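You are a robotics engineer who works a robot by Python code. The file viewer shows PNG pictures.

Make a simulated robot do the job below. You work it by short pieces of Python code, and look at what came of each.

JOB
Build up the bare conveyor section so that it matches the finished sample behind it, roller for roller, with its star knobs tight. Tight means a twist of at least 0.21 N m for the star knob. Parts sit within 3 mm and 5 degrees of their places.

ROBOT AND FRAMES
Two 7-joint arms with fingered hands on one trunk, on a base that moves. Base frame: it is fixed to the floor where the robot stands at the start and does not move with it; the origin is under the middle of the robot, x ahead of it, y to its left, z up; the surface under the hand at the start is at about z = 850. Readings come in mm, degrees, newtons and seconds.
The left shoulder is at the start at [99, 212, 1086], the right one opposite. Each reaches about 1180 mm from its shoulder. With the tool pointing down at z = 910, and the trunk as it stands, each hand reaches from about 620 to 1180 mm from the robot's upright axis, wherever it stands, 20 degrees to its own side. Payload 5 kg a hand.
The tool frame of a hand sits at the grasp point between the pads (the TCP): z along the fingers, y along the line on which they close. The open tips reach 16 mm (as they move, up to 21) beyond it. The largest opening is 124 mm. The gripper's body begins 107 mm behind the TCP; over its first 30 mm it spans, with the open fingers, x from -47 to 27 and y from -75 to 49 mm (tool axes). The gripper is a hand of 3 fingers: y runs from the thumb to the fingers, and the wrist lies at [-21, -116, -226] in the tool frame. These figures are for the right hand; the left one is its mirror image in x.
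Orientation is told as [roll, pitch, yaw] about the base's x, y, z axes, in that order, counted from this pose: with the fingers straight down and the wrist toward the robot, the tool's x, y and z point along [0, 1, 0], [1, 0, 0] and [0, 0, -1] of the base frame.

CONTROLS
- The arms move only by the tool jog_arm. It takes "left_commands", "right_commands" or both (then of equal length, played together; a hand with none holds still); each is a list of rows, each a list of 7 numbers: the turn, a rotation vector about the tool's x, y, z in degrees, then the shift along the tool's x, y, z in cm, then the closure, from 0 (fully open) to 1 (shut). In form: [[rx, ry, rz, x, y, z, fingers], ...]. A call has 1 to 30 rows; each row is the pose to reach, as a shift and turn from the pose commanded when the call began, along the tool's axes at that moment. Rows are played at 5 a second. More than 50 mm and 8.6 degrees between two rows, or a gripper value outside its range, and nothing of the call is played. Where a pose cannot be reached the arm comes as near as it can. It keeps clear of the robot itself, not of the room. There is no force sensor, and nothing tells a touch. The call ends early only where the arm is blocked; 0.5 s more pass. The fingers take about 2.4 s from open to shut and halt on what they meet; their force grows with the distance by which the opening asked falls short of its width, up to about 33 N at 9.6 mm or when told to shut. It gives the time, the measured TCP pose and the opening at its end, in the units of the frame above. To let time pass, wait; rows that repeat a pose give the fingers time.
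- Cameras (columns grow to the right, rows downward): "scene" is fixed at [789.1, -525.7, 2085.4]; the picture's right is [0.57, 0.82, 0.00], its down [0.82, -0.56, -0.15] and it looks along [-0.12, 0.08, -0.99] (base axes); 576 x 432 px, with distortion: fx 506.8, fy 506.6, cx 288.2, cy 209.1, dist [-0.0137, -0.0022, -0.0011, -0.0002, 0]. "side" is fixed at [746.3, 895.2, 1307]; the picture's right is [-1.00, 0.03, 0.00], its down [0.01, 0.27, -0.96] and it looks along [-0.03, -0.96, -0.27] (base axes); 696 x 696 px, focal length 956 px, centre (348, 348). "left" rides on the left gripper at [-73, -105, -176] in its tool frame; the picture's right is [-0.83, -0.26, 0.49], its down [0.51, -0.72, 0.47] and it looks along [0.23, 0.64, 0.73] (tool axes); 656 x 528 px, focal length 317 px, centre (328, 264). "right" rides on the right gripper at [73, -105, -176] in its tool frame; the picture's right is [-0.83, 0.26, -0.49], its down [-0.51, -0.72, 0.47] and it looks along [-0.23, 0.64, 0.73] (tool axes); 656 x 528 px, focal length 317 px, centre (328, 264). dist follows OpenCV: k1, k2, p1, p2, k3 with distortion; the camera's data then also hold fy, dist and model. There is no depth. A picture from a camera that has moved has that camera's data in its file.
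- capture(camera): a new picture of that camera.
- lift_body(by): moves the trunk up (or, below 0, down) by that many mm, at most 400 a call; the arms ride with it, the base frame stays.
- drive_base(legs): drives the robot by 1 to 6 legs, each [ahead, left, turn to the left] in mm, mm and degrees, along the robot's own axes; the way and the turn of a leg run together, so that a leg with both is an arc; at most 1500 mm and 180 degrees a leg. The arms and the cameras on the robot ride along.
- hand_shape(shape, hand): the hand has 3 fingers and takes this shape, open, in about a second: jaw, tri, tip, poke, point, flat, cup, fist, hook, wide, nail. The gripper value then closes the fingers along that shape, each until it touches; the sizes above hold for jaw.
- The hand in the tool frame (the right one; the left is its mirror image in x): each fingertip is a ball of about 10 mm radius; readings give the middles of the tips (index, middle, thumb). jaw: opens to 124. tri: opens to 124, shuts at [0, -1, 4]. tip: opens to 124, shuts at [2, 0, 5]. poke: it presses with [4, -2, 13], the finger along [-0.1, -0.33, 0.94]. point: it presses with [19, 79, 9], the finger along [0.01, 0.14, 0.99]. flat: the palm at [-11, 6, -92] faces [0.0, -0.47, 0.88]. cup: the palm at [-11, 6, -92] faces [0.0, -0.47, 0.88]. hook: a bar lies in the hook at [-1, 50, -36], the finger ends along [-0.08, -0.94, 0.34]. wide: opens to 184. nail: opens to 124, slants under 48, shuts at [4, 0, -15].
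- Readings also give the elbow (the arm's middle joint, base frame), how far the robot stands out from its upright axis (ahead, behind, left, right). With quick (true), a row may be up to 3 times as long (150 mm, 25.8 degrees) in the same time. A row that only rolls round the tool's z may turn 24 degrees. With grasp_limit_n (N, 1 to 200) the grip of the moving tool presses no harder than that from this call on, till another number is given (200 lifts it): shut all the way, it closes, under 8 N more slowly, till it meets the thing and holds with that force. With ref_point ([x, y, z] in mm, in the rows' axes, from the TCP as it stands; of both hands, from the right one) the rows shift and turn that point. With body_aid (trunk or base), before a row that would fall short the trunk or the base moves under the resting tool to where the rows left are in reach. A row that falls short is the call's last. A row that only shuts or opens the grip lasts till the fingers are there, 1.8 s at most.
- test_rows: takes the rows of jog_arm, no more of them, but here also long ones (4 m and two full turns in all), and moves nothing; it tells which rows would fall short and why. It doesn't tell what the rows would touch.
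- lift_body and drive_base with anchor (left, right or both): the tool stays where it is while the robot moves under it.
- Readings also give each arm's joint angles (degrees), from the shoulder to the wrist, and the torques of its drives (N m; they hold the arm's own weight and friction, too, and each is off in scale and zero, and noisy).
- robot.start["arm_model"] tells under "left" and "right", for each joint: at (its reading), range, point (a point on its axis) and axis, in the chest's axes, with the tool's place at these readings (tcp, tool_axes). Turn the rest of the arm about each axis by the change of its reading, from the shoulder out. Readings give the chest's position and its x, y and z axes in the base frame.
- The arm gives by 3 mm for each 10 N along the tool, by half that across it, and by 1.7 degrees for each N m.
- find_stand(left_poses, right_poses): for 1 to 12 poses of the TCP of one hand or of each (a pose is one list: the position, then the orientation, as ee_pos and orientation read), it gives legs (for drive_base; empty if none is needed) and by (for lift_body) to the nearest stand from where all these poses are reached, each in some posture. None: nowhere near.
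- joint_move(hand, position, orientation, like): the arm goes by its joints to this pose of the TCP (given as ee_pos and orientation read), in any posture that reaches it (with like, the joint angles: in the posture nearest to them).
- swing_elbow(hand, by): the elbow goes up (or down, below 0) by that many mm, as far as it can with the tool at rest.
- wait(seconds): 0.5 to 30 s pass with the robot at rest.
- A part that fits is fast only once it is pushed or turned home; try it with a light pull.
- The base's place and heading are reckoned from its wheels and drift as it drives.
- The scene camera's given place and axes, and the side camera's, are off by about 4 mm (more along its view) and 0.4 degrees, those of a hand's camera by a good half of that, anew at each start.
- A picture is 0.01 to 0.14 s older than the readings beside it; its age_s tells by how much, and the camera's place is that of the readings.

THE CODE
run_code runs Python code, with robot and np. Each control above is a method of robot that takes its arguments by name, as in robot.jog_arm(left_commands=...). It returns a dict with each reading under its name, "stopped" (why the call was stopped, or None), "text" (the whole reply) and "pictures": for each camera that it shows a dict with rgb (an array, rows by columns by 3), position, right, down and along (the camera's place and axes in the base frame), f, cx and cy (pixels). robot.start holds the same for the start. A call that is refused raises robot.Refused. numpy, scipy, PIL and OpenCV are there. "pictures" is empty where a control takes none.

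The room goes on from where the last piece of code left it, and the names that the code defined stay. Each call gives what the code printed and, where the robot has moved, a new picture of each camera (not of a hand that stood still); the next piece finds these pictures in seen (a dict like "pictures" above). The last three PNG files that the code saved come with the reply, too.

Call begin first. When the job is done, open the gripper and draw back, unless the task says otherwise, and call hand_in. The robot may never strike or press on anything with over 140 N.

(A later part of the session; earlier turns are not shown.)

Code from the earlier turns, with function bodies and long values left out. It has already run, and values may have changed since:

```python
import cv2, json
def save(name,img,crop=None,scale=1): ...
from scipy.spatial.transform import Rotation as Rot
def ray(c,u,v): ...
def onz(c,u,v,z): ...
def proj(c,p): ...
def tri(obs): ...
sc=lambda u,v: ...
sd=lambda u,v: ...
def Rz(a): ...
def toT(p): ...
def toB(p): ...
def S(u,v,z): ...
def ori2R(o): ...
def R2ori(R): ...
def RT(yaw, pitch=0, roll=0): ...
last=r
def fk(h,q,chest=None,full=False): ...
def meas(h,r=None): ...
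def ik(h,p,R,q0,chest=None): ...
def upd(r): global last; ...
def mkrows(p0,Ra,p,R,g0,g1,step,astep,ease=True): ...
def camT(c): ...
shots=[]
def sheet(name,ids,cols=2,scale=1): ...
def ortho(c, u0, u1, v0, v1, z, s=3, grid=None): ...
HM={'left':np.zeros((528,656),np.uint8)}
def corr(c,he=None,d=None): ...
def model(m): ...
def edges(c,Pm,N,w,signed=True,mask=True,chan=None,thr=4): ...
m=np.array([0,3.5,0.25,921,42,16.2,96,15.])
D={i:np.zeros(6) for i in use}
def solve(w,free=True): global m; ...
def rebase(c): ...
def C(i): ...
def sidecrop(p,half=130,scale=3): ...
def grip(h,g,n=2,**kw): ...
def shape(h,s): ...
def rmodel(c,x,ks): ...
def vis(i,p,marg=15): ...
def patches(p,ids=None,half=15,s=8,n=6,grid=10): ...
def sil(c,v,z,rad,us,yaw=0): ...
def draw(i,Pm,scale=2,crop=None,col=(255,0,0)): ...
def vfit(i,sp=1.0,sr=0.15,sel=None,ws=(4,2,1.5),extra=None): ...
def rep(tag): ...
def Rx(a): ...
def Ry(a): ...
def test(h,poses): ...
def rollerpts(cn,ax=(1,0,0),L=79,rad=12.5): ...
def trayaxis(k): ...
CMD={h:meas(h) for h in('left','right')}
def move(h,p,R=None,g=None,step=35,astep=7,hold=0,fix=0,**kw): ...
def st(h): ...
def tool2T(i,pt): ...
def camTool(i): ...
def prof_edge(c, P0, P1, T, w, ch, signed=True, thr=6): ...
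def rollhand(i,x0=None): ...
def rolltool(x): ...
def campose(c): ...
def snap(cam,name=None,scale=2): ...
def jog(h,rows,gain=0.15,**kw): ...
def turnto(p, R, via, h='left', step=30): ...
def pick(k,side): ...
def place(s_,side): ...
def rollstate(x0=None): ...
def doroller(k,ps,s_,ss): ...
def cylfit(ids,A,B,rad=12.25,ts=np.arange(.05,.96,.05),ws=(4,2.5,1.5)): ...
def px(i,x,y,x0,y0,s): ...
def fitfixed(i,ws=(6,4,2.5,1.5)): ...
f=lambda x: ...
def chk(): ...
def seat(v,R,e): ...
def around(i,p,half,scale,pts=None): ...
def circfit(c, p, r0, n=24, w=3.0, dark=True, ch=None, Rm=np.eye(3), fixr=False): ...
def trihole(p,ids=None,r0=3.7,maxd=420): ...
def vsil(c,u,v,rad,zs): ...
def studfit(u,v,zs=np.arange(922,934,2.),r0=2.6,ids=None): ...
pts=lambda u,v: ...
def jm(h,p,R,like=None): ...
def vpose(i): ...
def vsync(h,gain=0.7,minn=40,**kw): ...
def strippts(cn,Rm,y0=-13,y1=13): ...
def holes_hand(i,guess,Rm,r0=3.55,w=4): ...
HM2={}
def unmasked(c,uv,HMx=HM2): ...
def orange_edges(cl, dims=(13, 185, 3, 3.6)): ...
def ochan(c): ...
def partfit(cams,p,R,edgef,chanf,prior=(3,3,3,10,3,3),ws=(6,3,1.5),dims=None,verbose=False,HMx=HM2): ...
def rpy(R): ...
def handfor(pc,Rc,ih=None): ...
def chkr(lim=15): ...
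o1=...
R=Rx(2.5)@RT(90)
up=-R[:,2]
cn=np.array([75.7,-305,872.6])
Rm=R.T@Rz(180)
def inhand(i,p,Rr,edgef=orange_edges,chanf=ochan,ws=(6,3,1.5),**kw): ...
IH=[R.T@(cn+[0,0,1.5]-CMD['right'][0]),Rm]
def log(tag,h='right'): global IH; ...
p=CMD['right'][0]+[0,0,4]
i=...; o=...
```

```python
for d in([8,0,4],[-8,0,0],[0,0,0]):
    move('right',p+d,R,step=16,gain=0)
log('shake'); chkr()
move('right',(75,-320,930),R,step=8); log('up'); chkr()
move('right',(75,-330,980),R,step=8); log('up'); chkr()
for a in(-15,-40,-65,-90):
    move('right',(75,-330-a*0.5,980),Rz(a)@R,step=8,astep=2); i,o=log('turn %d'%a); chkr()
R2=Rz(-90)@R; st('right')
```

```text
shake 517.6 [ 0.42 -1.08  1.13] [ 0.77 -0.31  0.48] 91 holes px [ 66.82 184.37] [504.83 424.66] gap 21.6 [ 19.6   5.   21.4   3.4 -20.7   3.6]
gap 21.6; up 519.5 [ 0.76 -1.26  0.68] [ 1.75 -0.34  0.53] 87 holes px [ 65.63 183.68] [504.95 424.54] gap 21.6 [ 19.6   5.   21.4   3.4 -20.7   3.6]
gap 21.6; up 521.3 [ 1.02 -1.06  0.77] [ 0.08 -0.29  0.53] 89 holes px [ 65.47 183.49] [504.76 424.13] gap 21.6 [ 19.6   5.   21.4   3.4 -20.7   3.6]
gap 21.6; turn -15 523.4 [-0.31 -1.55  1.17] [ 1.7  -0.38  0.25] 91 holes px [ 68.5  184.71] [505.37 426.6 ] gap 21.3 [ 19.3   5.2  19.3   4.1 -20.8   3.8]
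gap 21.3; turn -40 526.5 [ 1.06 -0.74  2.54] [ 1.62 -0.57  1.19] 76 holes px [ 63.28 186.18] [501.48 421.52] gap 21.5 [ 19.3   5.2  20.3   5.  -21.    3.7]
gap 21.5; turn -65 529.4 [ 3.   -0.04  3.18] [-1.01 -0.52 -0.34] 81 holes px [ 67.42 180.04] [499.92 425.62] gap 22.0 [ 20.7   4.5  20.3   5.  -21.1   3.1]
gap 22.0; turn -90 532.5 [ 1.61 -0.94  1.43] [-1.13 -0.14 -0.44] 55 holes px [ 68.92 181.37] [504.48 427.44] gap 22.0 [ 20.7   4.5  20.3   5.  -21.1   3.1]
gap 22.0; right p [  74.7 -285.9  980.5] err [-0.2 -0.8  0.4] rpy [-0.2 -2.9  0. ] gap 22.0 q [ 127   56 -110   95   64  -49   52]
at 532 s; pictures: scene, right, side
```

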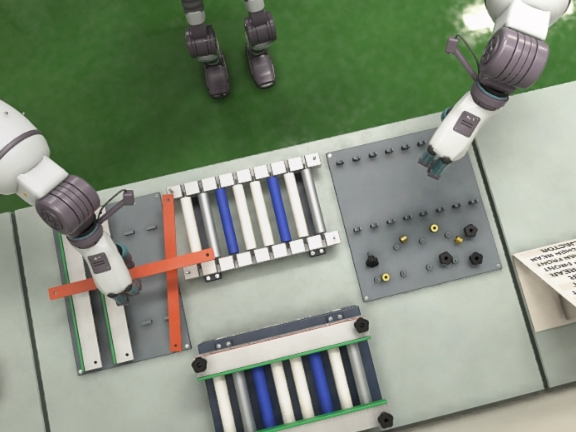

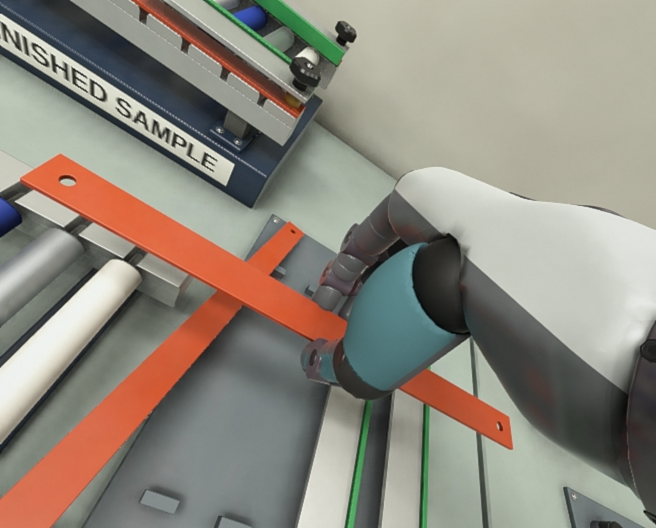

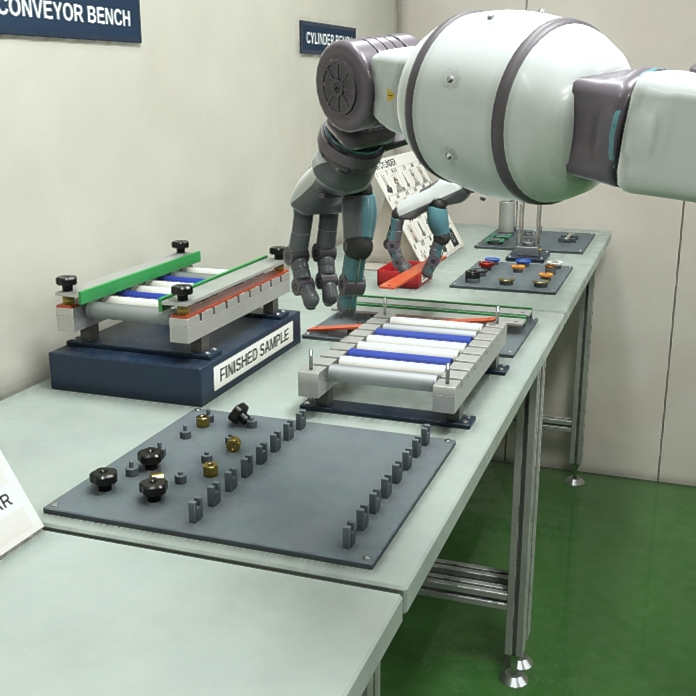

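```python
np.set_printoptions(precision=1)
_edges=edges
def edges(c,Pm,N,w,signed=True,mask=True,chan=None,thr=4):
    ok,q,n,s_=_edges(c,Pm,N,w,signed,False,chan,thr)
    if c['cam'] in HM:
        ok&=unmasked(c,q,HM2 if c.get('closed') else HM)
    im=c['rgb'].astype(int); ex=((im[...,0]-im[...,1])>45).astype(np.uint8); ex=cv2.dilate(ex,np.ones((7,7),np.uint8))
    H,W=ex.shape; ok&=ex[np.clip(q[:,1],0,H-1).astype(int),np.clip(q[:,0],0,W-1).astype(int)]==0
    return ok,q,n,s_
_snap=snap
def snap(cam,name=None,scale=2):
    i=_snap(cam,name,scale)
    if cam in HM: shots[i]['closed']=last[cam+'_finger_gap']<60; shots[i]['tips']=np.array(last[cam+'_fingertips'])
    return i
move('right',(97,-140,982),R2,step=12); chkr(); move('right',(97,0,978),R2,step=12); chkr(); st('right')
i=vsync('right')
move('left',(120,330,1060),RT(20),g=0.9); move('left',(171,276,975),RT(20),step=20); st('left'); print(toT(last['left_elbow']),toT(last['right_elbow']))
j=vsync('left')
save('a.png',np.hstack([draw(i,model(m)[0],1.5),draw(j,model(m)[0],1.5)]))
```

```text
gap 22.0; gap 22.4; right p [ 97.4   0.7 977.2] err [ 0.3  0.6 -0.7] rpy [-0.  -2.3  0. ] gap 22.4 q [ 125   30 -107   91   58  -61   74]
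vis-cmd [ 0.3 -0.2 -0.6] [0.  0.2 0.1] 55
left p [170.3 275.5 975.7] err [-0.6 -0.4  0.6] rpy [ 0.  0. 20.] gap 11.6 q [115  37 -93  78  55 -70  69]
[-303.1  518.9 1234.3] [-282.6 -373.6 1293.7]
vis-cmd [-2.   0.1  0.8] [ 0.1 -0.   0. ] 0
at 544 s; pictures: scene, right, left, side, a.png
```

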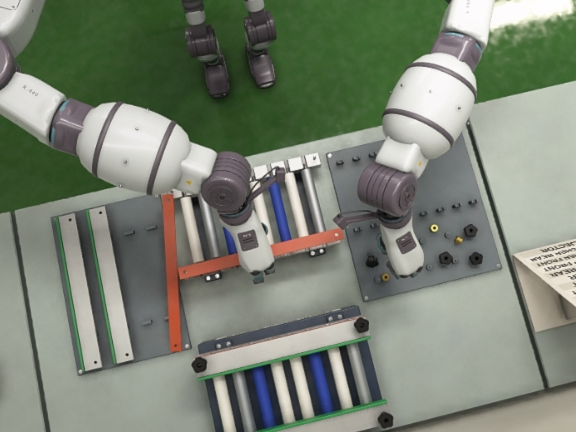

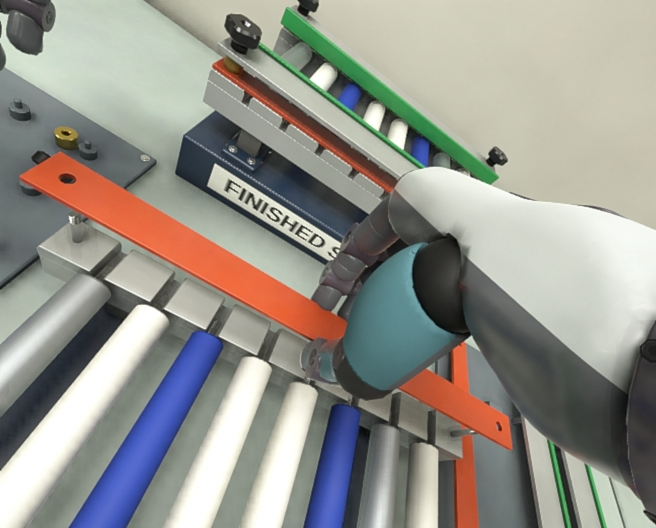

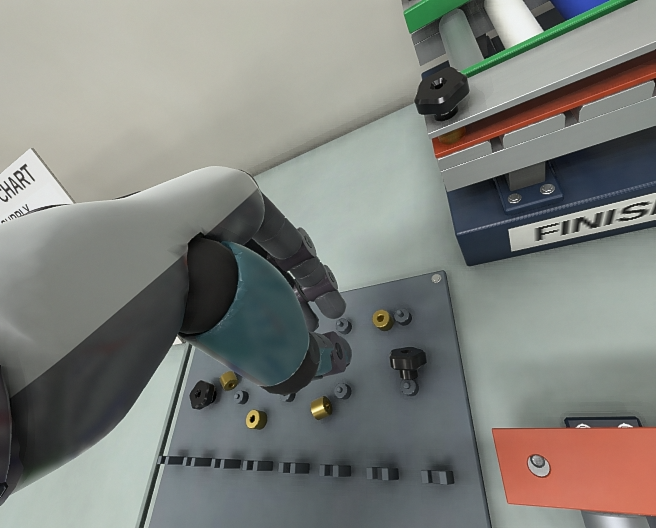

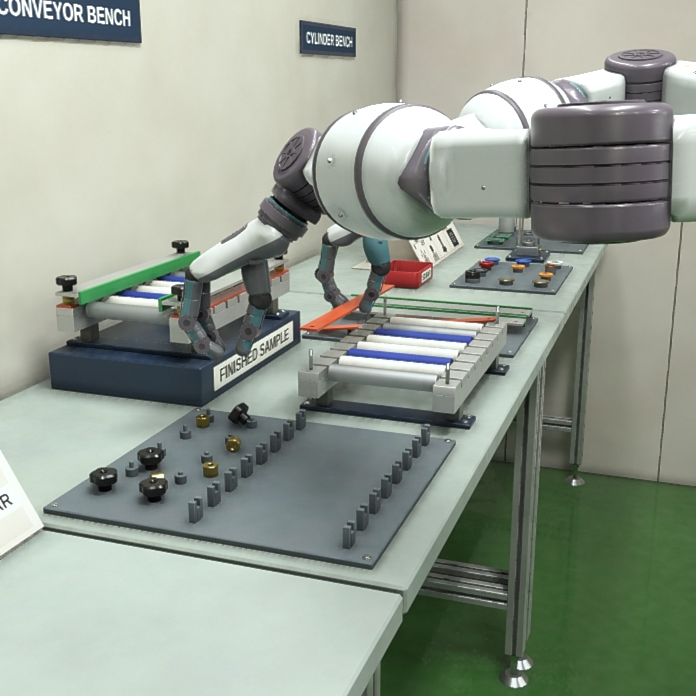

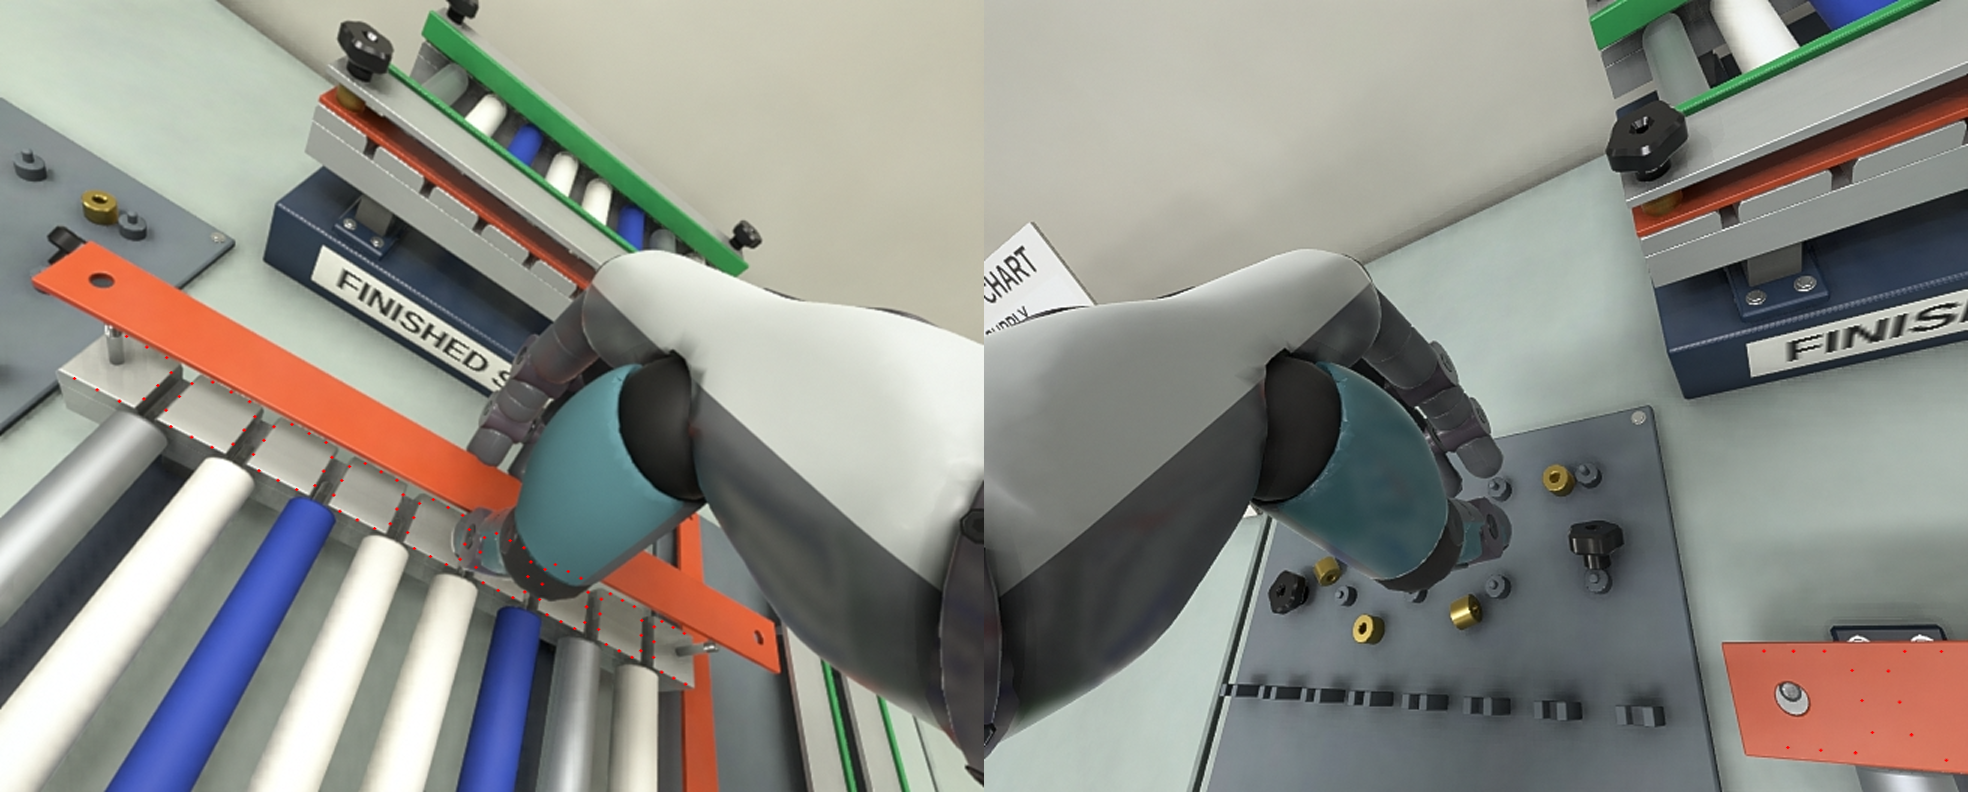

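```python
np.set_printoptions(precision=2)
def stripnow(watch=True,edgef=orange_edges,chanf=ochan):
    global IH
    i=snap('right'); vfit(i); p,Rr=vpose(i); cams=[C(i)]; j=None
    if watch:
        j=snap('left'); D[j]=WD[0]; shots[j]['position']=WC['position']; 
        for k in('right','down','along','pose'): shots[j][k]=WC[k]
        cams.append(C(j))
    o=partfit(cams,p+Rr@IH[0],Rr@IH[1],edgef,chanf,prior=(3,3,3,3,1,2),ws=(7,3,1.5))
    IH=[Rr.T@(o[0]-p),Rr.T@o[1]]
    hs=[o[0]+s_*172*o[1][:,0] for s_ in(1,-1)]; hs.sort(key=lambda h:-h[1])
    print('holes L',hs[0],'R',hs[1],'inhand',IH[0],rpy(Rm.T@IH[1]),o[2:])
    return i,j,o,hs
WC=dict(shots[j]); WD=[np.zeros(6)]
# stud tip in the left picture
c=C(j); o=circfit(c,(97,172,950),2.2,dark=False,w=6); print(o)
save('a.png',np.hstack([patches((96.8,172,950),[j],half=10,s=30,n=1),around(j,(97,172,950),20,15)]))
i,j2,o,hs=stripnow()
```

```text
(array([ 97.31, 172.14, 950.  ]), np.float64(1.9956833330902004), 24)
holes L [ 95.18 172.92 981.58] R [  96.52 -170.91  970.87] inhand [ 1.55 -1.32  1.02] [ 1.01 -1.71  0.18] (114, 0.2)
at 544 s; pictures: a.png
```

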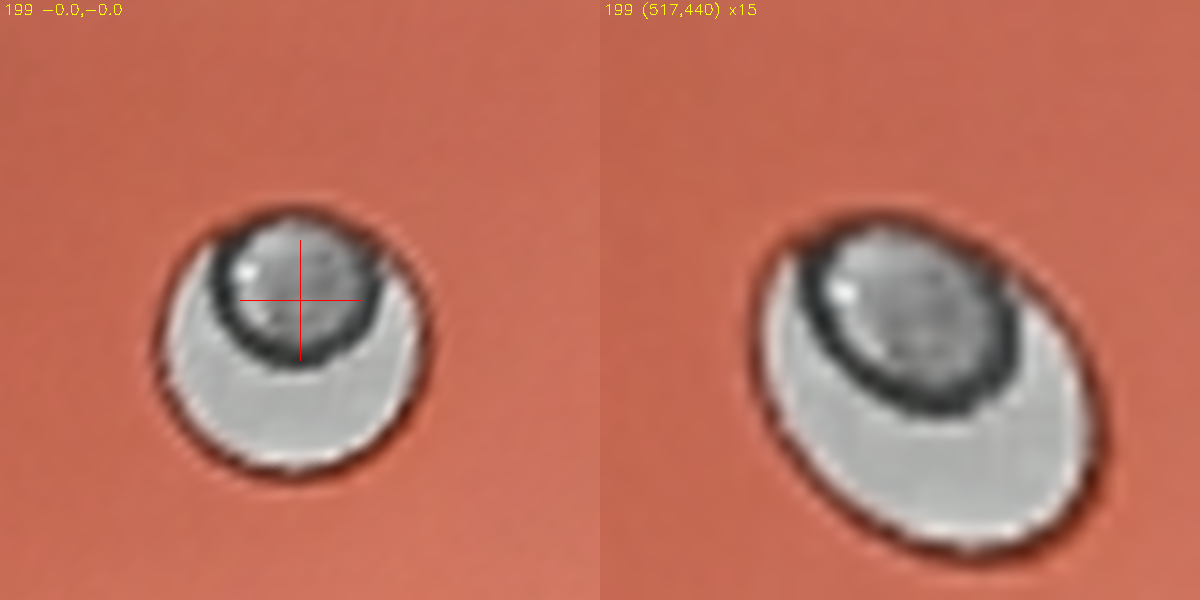

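```python
ids=[i for i in(3,4,5,119,120,125,126,150,151,152,153) if i in D]
for dims in[(13,185,3,3.6),(13.5,185,3,3.7),(13,185,4,3.7),(12.5,185,3,3.7)]:
    o=partfit([C(i) for i in ids],np.array([75.5,-250,874.3]),np.eye(3),orange_edges,ochan,dims=dims,verbose=dims==(13,185,3,3.6),HMx=HM); print(dims,o[0],rpy(o[1]),o[2:])
cams=[C(i_) for i_ in(len(shots)-2,len(shots)-1)]
p,Rr=vpose(len(shots)-2)
o=partfit(cams,np.array([96.5,1,977.]),Rz(90),orange_edges,ochan,prior=(3,3,3,3,1,2),ws=(7,3,1.5),verbose=True); print(o[0],rpy(o[1]),o[2:])
save('a.png',np.hstack([draw(len(shots)-2,strippts(o[0],o[1]),2,(0,120,540,480)),draw(len(shots)-1,strippts(o[0],o[1]),4,(476,348,656,528))]))
```

```text
+y 0.15 39 | -y -0.02 36 | +x -0.01 7 | hole -0.25 12
+y -0.18 38 | -y -0.05 36 | +x -0.09 7 | hole -0.3 12
+y -0.69 33 | -y -0.01 35 | -x -0.19 7 | hole -0.44 12
+y -0.69 13 | -y 0.17 16 | -x 0.03 7 | hole -0.47 12
+y 0.17 12 | -y -0.32 14 | -x -0.32 7 | hole -0.29 12
+y 0.15 11 | -y -0.0 13 | -x -0.21 7 | hole -0.36 12
+y 0.25 11 | -y -0.02 12 | -x -0.24 7 | hole -0.3 12
+y -0.14 10 | -y 0.04 10 | -x -0.19 7 | hole -0.4 12
+y -0.01 10 | -y -0.03 10 | -x -0.11 7 | hole -0.35 12
+y -0.05 9 | -y 0.15 10 | -x -0.04 7 | hole -0.31 11
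+y -0.18 11 | -y -0.23 10 | -x -0.26 7 | hole -0.3 12

(13, 185, 3, 3.6) [  74.61 -249.56  873.99] [-2.3  -0.15  0.12] (607, 0.18)
(13.5, 185, 3, 3.7) [  74.63 -249.63  874.24] [ 2.6 -0.1  0.1] (604, 0.15)
(13, 185, 4, 3.7) [  74.59 -249.8   874.12] [-0.02 -0.13  0.11] (602, 0.17)
(12.5, 185, 3, 3.7) [  74.43 -249.65  873.29] [-9.57 -0.29  0.2 ] (591, 0.24)
+y 0.03 31 | -y 0.06 24 | +x 0.07 6 | -x -0.33 7 | hole -0.2 17
+y -0.37 5 | -y -0.35 6 | +x -0.25 7 | hole -0.03 9

[ 95.83   1.   976.25] [ 1.22 -1.78 90.22] (112, 0.19)
at 544 s; pictures: a.png
```

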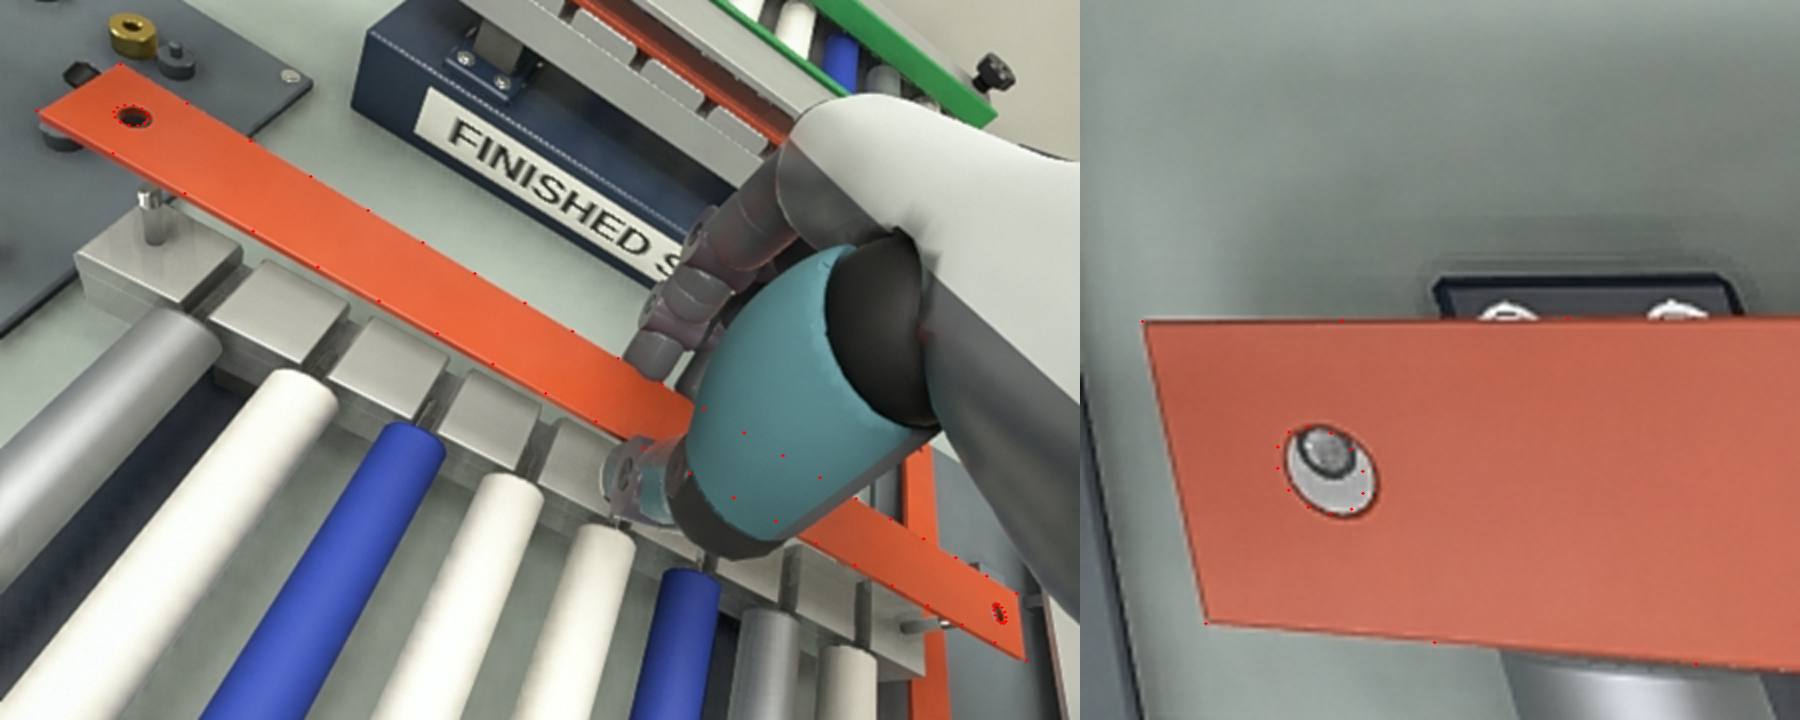

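```python
i_r=len(shots)-2
for dims in[(13.25,186,3,3.6),(13.0,186,4,3.6),(13.5,186,3,3.6),(13.25,186,3.5,3.6)]:
    o=partfit([C(i) for i in ids],np.array([75.5,-250,874.3]),np.eye(3),orange_edges,ochan,dims=dims,HMx=HM); print(dims,'tray',o[0],rpy(o[1]),o[2:])
    o=partfit([C(155),C(156)],np.array([75.5,-250,874.3]),np.eye(3),orange_edges,ochan,dims=dims); print('   right on tray',o[0],rpy(o[1]),o[2:])
    o=partfit(cams,np.array([96.5,1,977.]),Rz(90),orange_edges,ochan,prior=(3,3,3,3,1,2),ws=(7,3,1.5),dims=dims); print('   now',o[0],rpy(o[1]),o[2:])
c=C(i_r+1); oh=circfit(c,(95.5,172,977),3.6,ch=ochan(c)[0],w=5); print(oh)
cr=C(i_r); oh2=circfit(cr,(95.5,172,978),3.6,ch=cr['rgb'][...,0].astype(float),w=5); print(oh2)
print(tri([(c,*proj(c,oh[0])),(cr,*proj(cr,oh2[0]))]))
```

```text
(13.25, 186, 3, 3.6) tray [  75.45 -249.93  873.46] [0.03 0.06 0.02] (608, 0.15)
   right on tray [  74.81 -251.08  873.78] [ 1.25 -0.11 -0.18] (215, 0.21)
   now [ 96.28   0.09 975.61] [ 2.84 -1.94 90.32] (112, 0.14)
(13.0, 186, 4, 3.6) tray [  75.44 -250.14  873.39] [-0.66  0.03  0.02] (608, 0.16)
   right on tray [  74.82 -250.9   873.8 ] [ 1.53 -0.1  -0.16] (216, 0.25)
   now [ 96.45   0.04 975.85] [ 3.52 -2.03 90.38] (114, 0.21)
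(13.5, 186, 3, 3.6) tray [  75.47 -249.97  873.56] [2.32 0.07 0.01] (608, 0.14)
   right on tray [  74.77 -250.99  873.76] [-0.96 -0.13 -0.18] (216, 0.18)
   now [ 96.07  -0.02 976.03] [ 4.88 -2.11 90.42] (111, 0.18)
(13.25, 186, 3.5, 3.6) tray [  75.46 -250.07  873.49] [1.05 0.07 0.01] (608, 0.15)
   right on tray [  74.8  -250.94  873.78] [ 0.23 -0.12 -0.17] (216, 0.21)
   now [ 96.4    0.05 975.71] [ 4.02 -1.98 90.35] (113, 0.22)
(array([ 95.11, 172.09, 977.  ]), np.float64(3.6117706086462213), 24)
(array([ 97.64, 174.03, 978.  ]), np.float64(3.6868218686715704), 24)
(array([ 95.16, 171.97, 981.56]), [array([ 0.2, -0.2]), array([-0.3, -0. ])])
at 544 s; pictures: none, as the robot has not moved
```

```python
ODIM=(13.25,186,3,3.6)
_oe=orange_edges
def orange_edges(cl,dims=ODIM): return _oe(cl,dims)
def correct(o,Lh,Rh,step=5,astep=1.5,rollgain=0.0,h='right'):
    Lh=np.array(Lh,float); ax=Lh-np.array(Rh,float); ax/=np.linalg.norm(ax)
    a0=o[1][:,0]*np.sign(o[1][1,0]); L0=o[0]+172*a0
    dR=Rot.from_rotvec(np.cross(a0,ax)).as_matrix()
    if rollgain:
        n=dR@o[1][:,2]; dR=Rot.from_rotvec(rollgain*(np.cross(n,[0,0,1.])@ax)*ax).as_matrix()@dR
    p,Rr=CMD[h]
    return move(h,Lh+dR@(p-L0),dR@Rr,step=step,astep=astep,gain=0)
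SL=np.array([97.3,172.1]); SR=np.array([96.9,-172.])
i,j,o,hs=stripnow()
for it in range(3):
    correct(o,[*SL,958],[*SR,968]); upd(robot.wait(seconds=0.6)); i,j,o,hs=stripnow(); chkr()
    if np.abs(hs[0][:2]-SL).max()<0.45: break
save('a.png',np.hstack([patches((*SL,950),[j],half=10,s=24,n=1),draw(i,strippts(o[0],o[1]),1.5,(0,130,540,450))]))
```

```text
holes L [ 95.16 172.91 981.62] R [  96.52 -170.92  970.87] inhand [ 1.54 -1.33  1.  ] [ 1.03 -1.71  0.18] (113, 0.19)
holes L [ 97.91 172.01 957.08] R [  95.96 -171.73  970.36] inhand [ 1.67 -1.65  0.57] [ 0.75 -1.36 -0.09] (99, 0.19)
gap 22.1; holes L [ 98.05 172.16 958.15] R [  96.12 -171.69  968.33] inhand [ 1.65 -1.63  0.61] [ 0.76 -1.41 -0.06] (100, 0.2)
gap 22.1; holes L [ 99.26 172.21 952.55] R [  95.5  -171.21  972.11] inhand [ 1.93 -1.46  1.07] [ 0.01  0.16 -0.87] (107, 0.17)
gap 22.5;
at 548 s; pictures: scene, right, side, a.png
```

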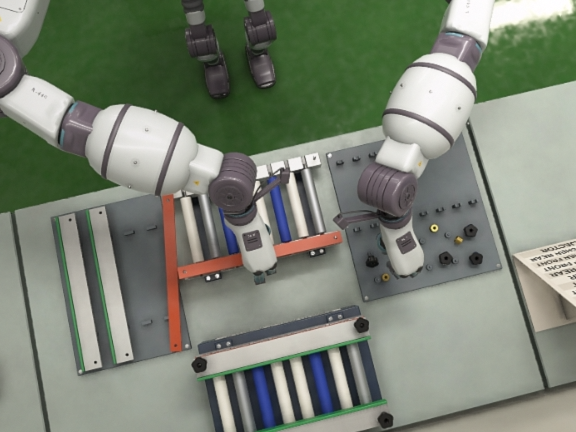

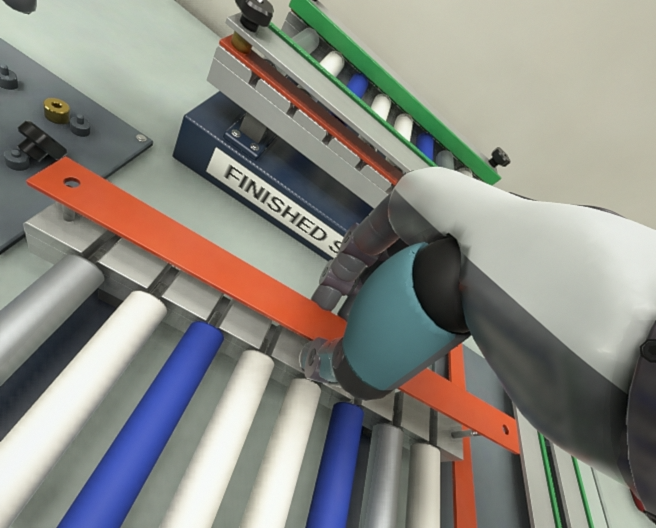

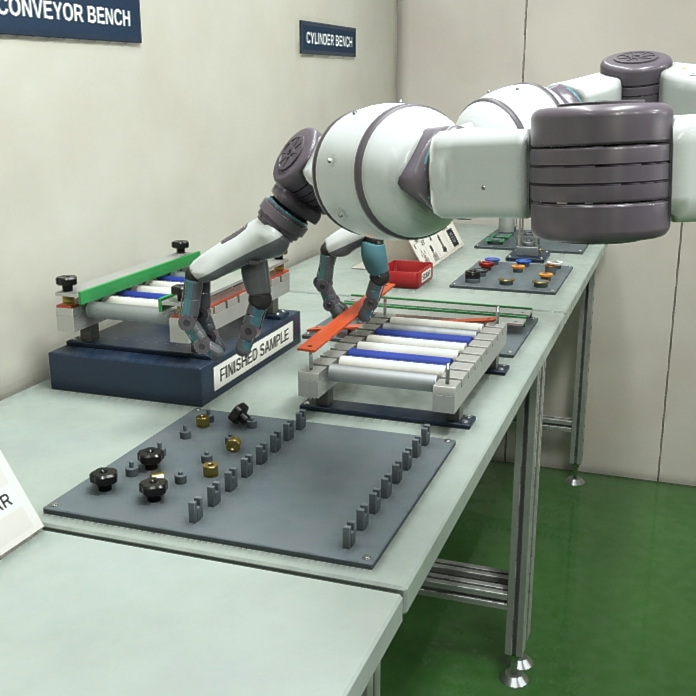

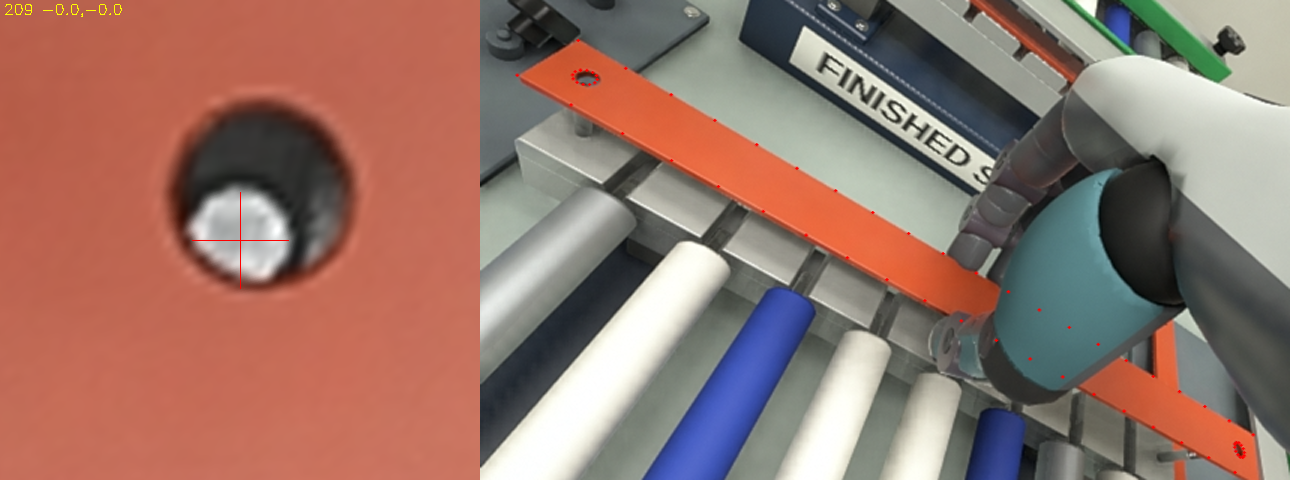

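```python
_sn=stripnow
def stripnow(watch=True,edgef=None,chanf=None): return _sn(watch,edgef or orange_edges,chanf or ochan)
i,j,o,hs=stripnow()
correct(o,[*SL,952],[*SR,967],step=2); i,j,o,hs=stripnow(); a=patches((*SL,950),[j],half=10,s=24,n=1)
if np.linalg.norm(hs[0][:2]-SL)<1.3:
    correct(o,[*SL,945],[*SR,960],step=3); i,j,o,hs=stripnow()
save('a.png',np.hstack([a,patches((*SL,950),[j],half=10,s=24,n=1),draw(i,strippts(o[0],o[1]),1.5,(0,130,540,450))]))
```

```text
holes L [ 99.26 171.19 952.72] R [  96.42 -172.32  970.84] inhand [ 0.86 -1.06  1.64] [ 1.79 -0.08 -0.72] (118, 0.15)
holes L [ 97.57 172.02 952.5 ] R [  97.15 -171.69  966.84] inhand [ 1.03 -1.17  1.38] [ 2.03  0.06 -0.86] (113, 0.13)
holes L [ 98.3  171.69 941.55] R [  97.32 -171.7   961.89] inhand [ 0.68 -0.53  1.69] [ 2.66  1.07 -0.92] (115, 0.21)
at 549 s; pictures: scene, right, side, a.png
```

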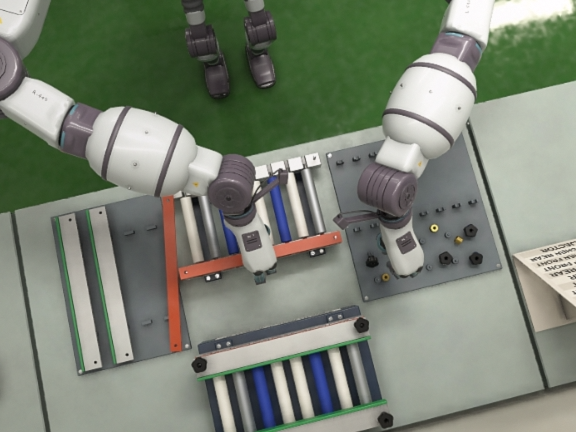

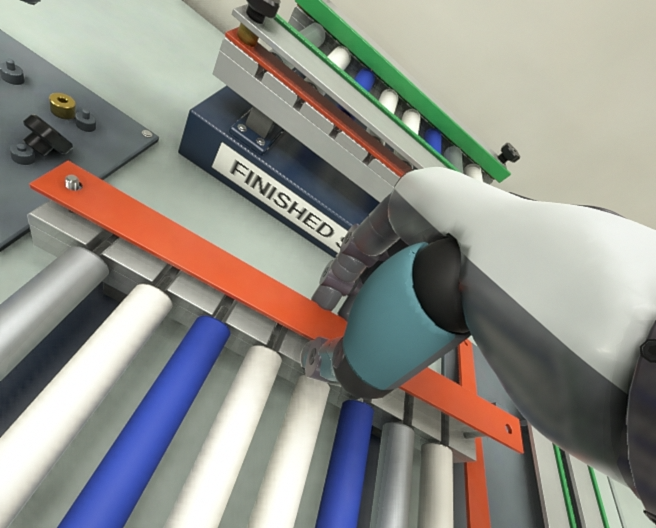

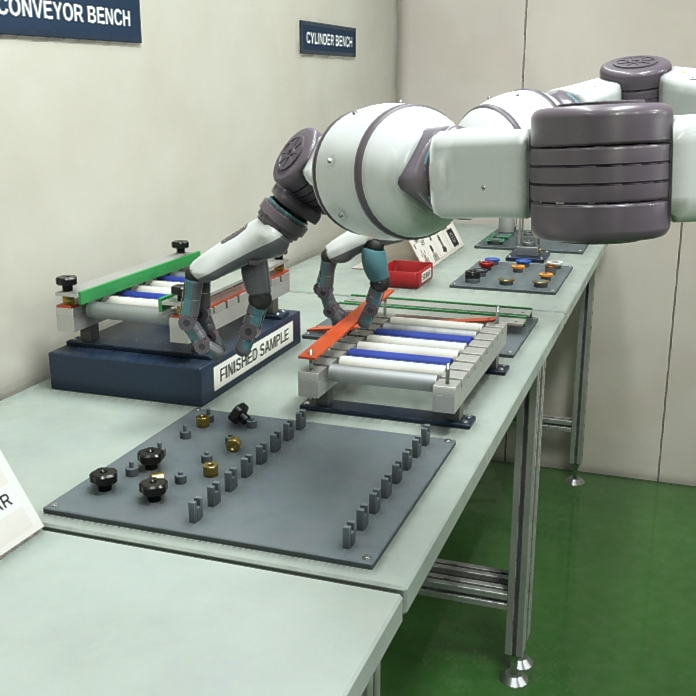

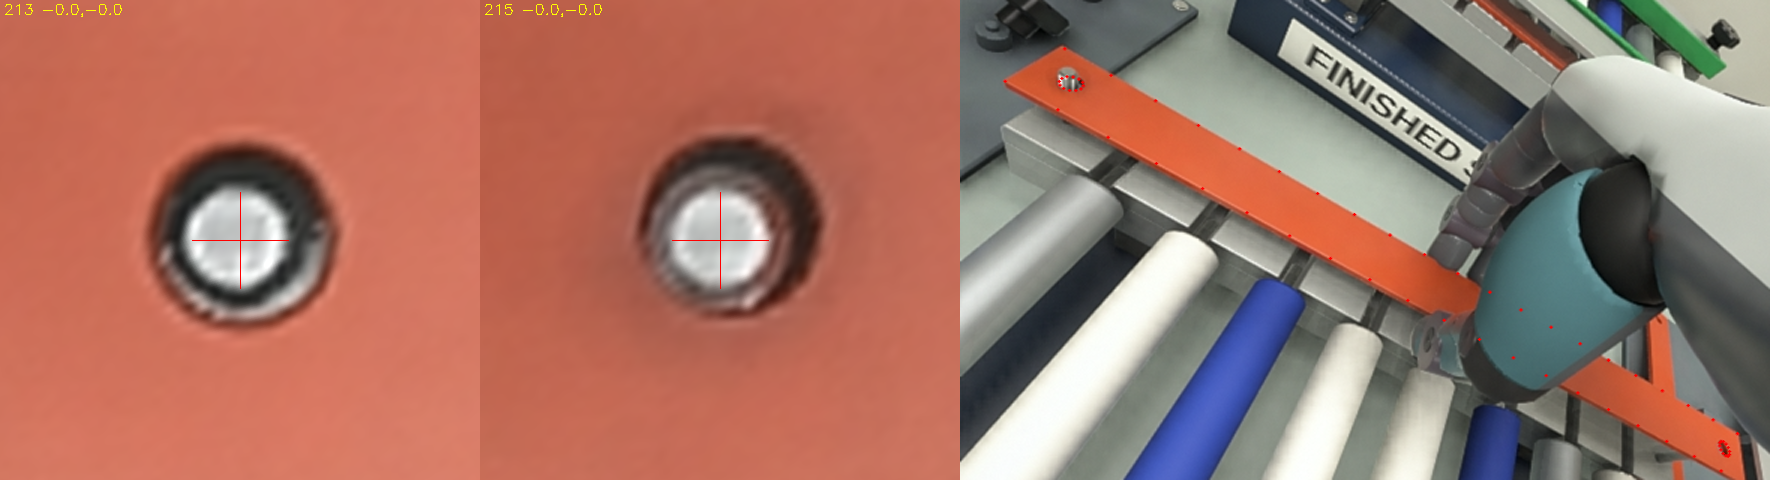

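```python
correct(o,[97.6,172,941],[*SR,955],step=3,astep=.6); i,j,o,hs=stripnow()
if abs(hs[1][0]-SR[0])>0.7: correct(o,[97.6,172,941],[*SR,955],step=3,astep=.6); i,j,o,hs=stripnow()
correct(o,[97.6,172,941],[*SR,944],step=3,astep=.6); i,j,o,hs=stripnow(); chkr()
save('a.png',np.hstack([around(i,(*SR,950),40,8),draw(i,strippts(o[0],o[1]),2,(0,130,540,450))]))
```

```text
holes L [ 97.62 171.85 939.57] R [  96.06 -171.72  956.62] inhand [ 0.88 -0.4   1.94] [ 2.19  1.26 -1.02] (122, 0.28)
holes L [ 96.64 171.93 940.76] R [  97.38 -171.75  955.7 ] inhand [ 0.37 -0.45  1.85] [ 2.69  1.38 -0.6 ] (115, 0.26)
holes L [ 96.71 171.66 941.54] R [  97.41 -172.33  942.26] inhand [ 0.33 -0.38  2.03] [ 2.83  1.02 -0.52] (110, 0.21)
gap 21.5;
at 552 s; pictures: scene, right, side, a.png
```

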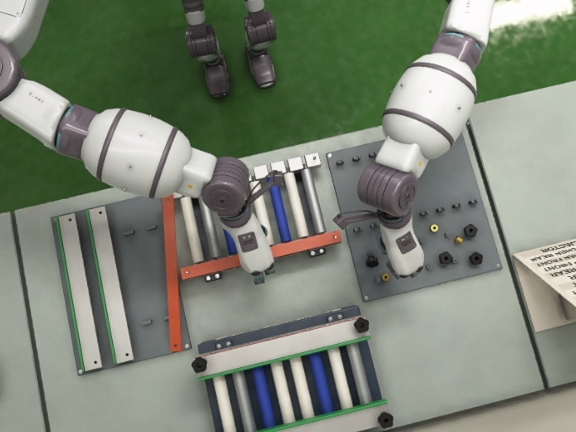

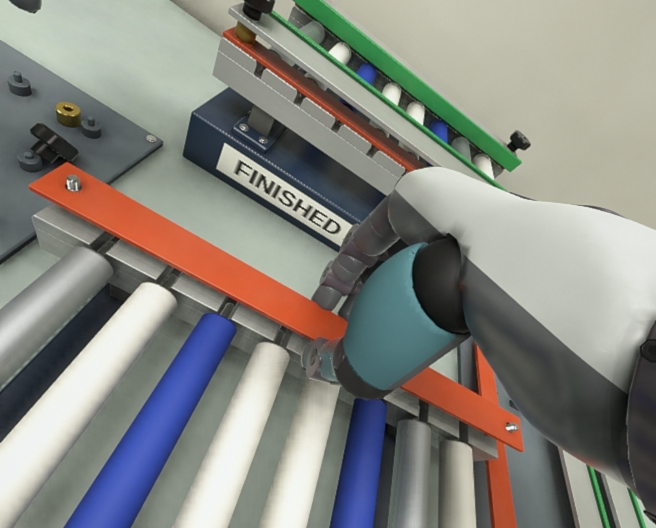

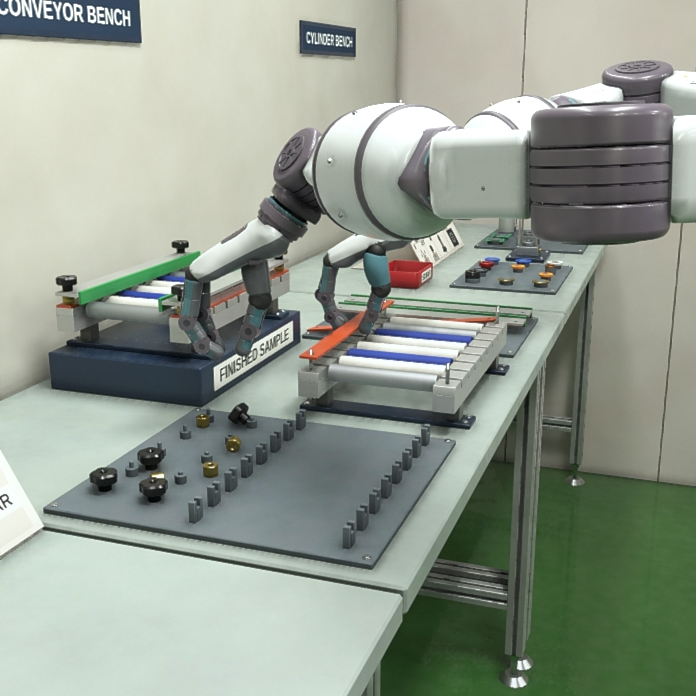

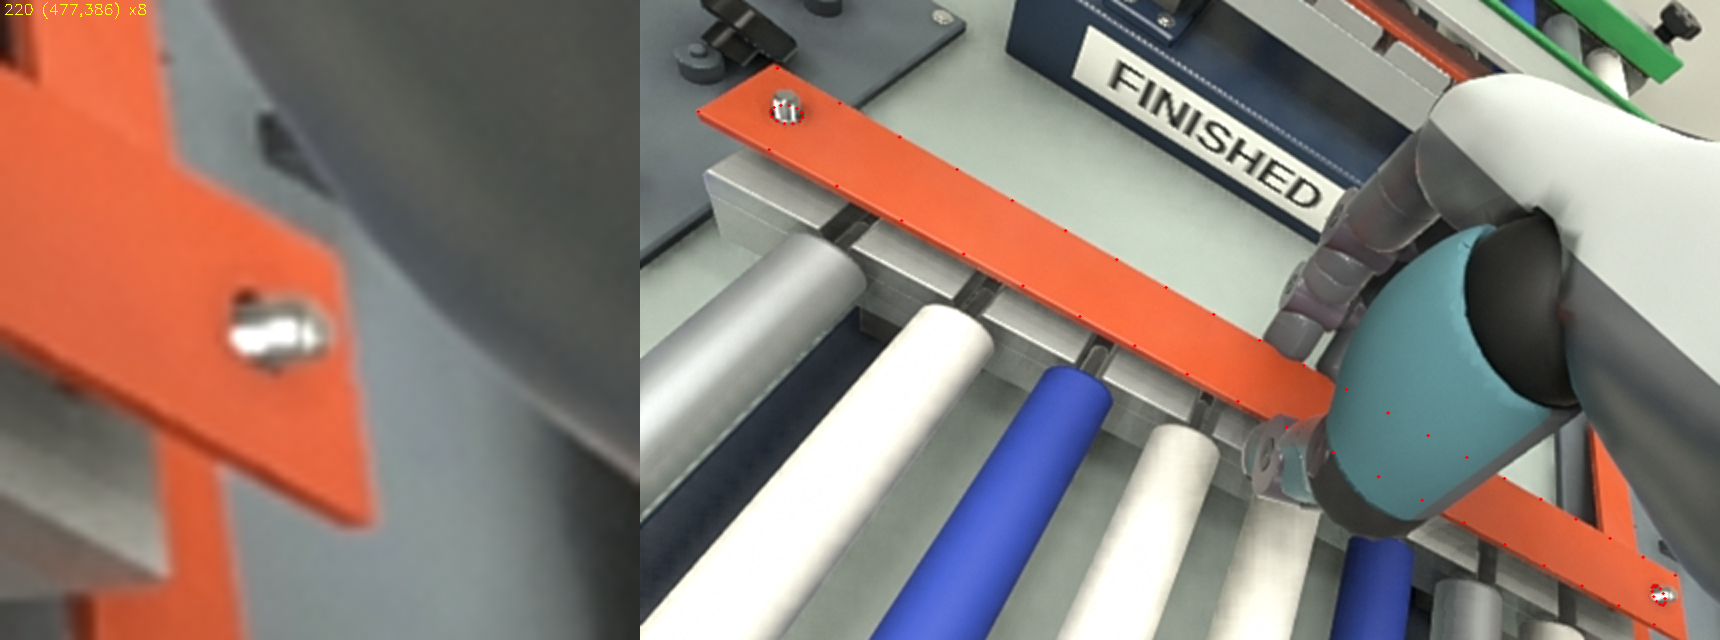

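```python
correct(o,[97.0,172,932.5],[96.9,-172,932.5],step=3); st('right')
grip('right',0.72,3); move('right',CMD['right'][0]+[0,0,50],step=12)
i=snap('right'); vfit(i); j=snap('left')
o=partfit([C(i)],np.array([96.9,0,923.]),Rz(90),orange_edges,ochan,prior=(1,1,3,1,1,.3),ws=(7,3,1.5)); print(o[0],rpy(o[1]),o[2:],D[i])
save('a.png',draw(i,strippts((96.9,0,922.7),Rz(90)),2))
```

```text
right p [ 99.    0.3 936.4] err [ 1.3 -0.2  1.5] rpy [ 0.8 -2.7  0.6] gap 21.5 q [ 121   30 -108   90   54  -58   75]
[ 97.74   0.55 923.57] [ 2.78  0.57 89.79] (85, 0.28) [-0.78  0.   -0.33  0.01  0.02 -0.02]
at 556 s; pictures: scene, right, side, a.png
```

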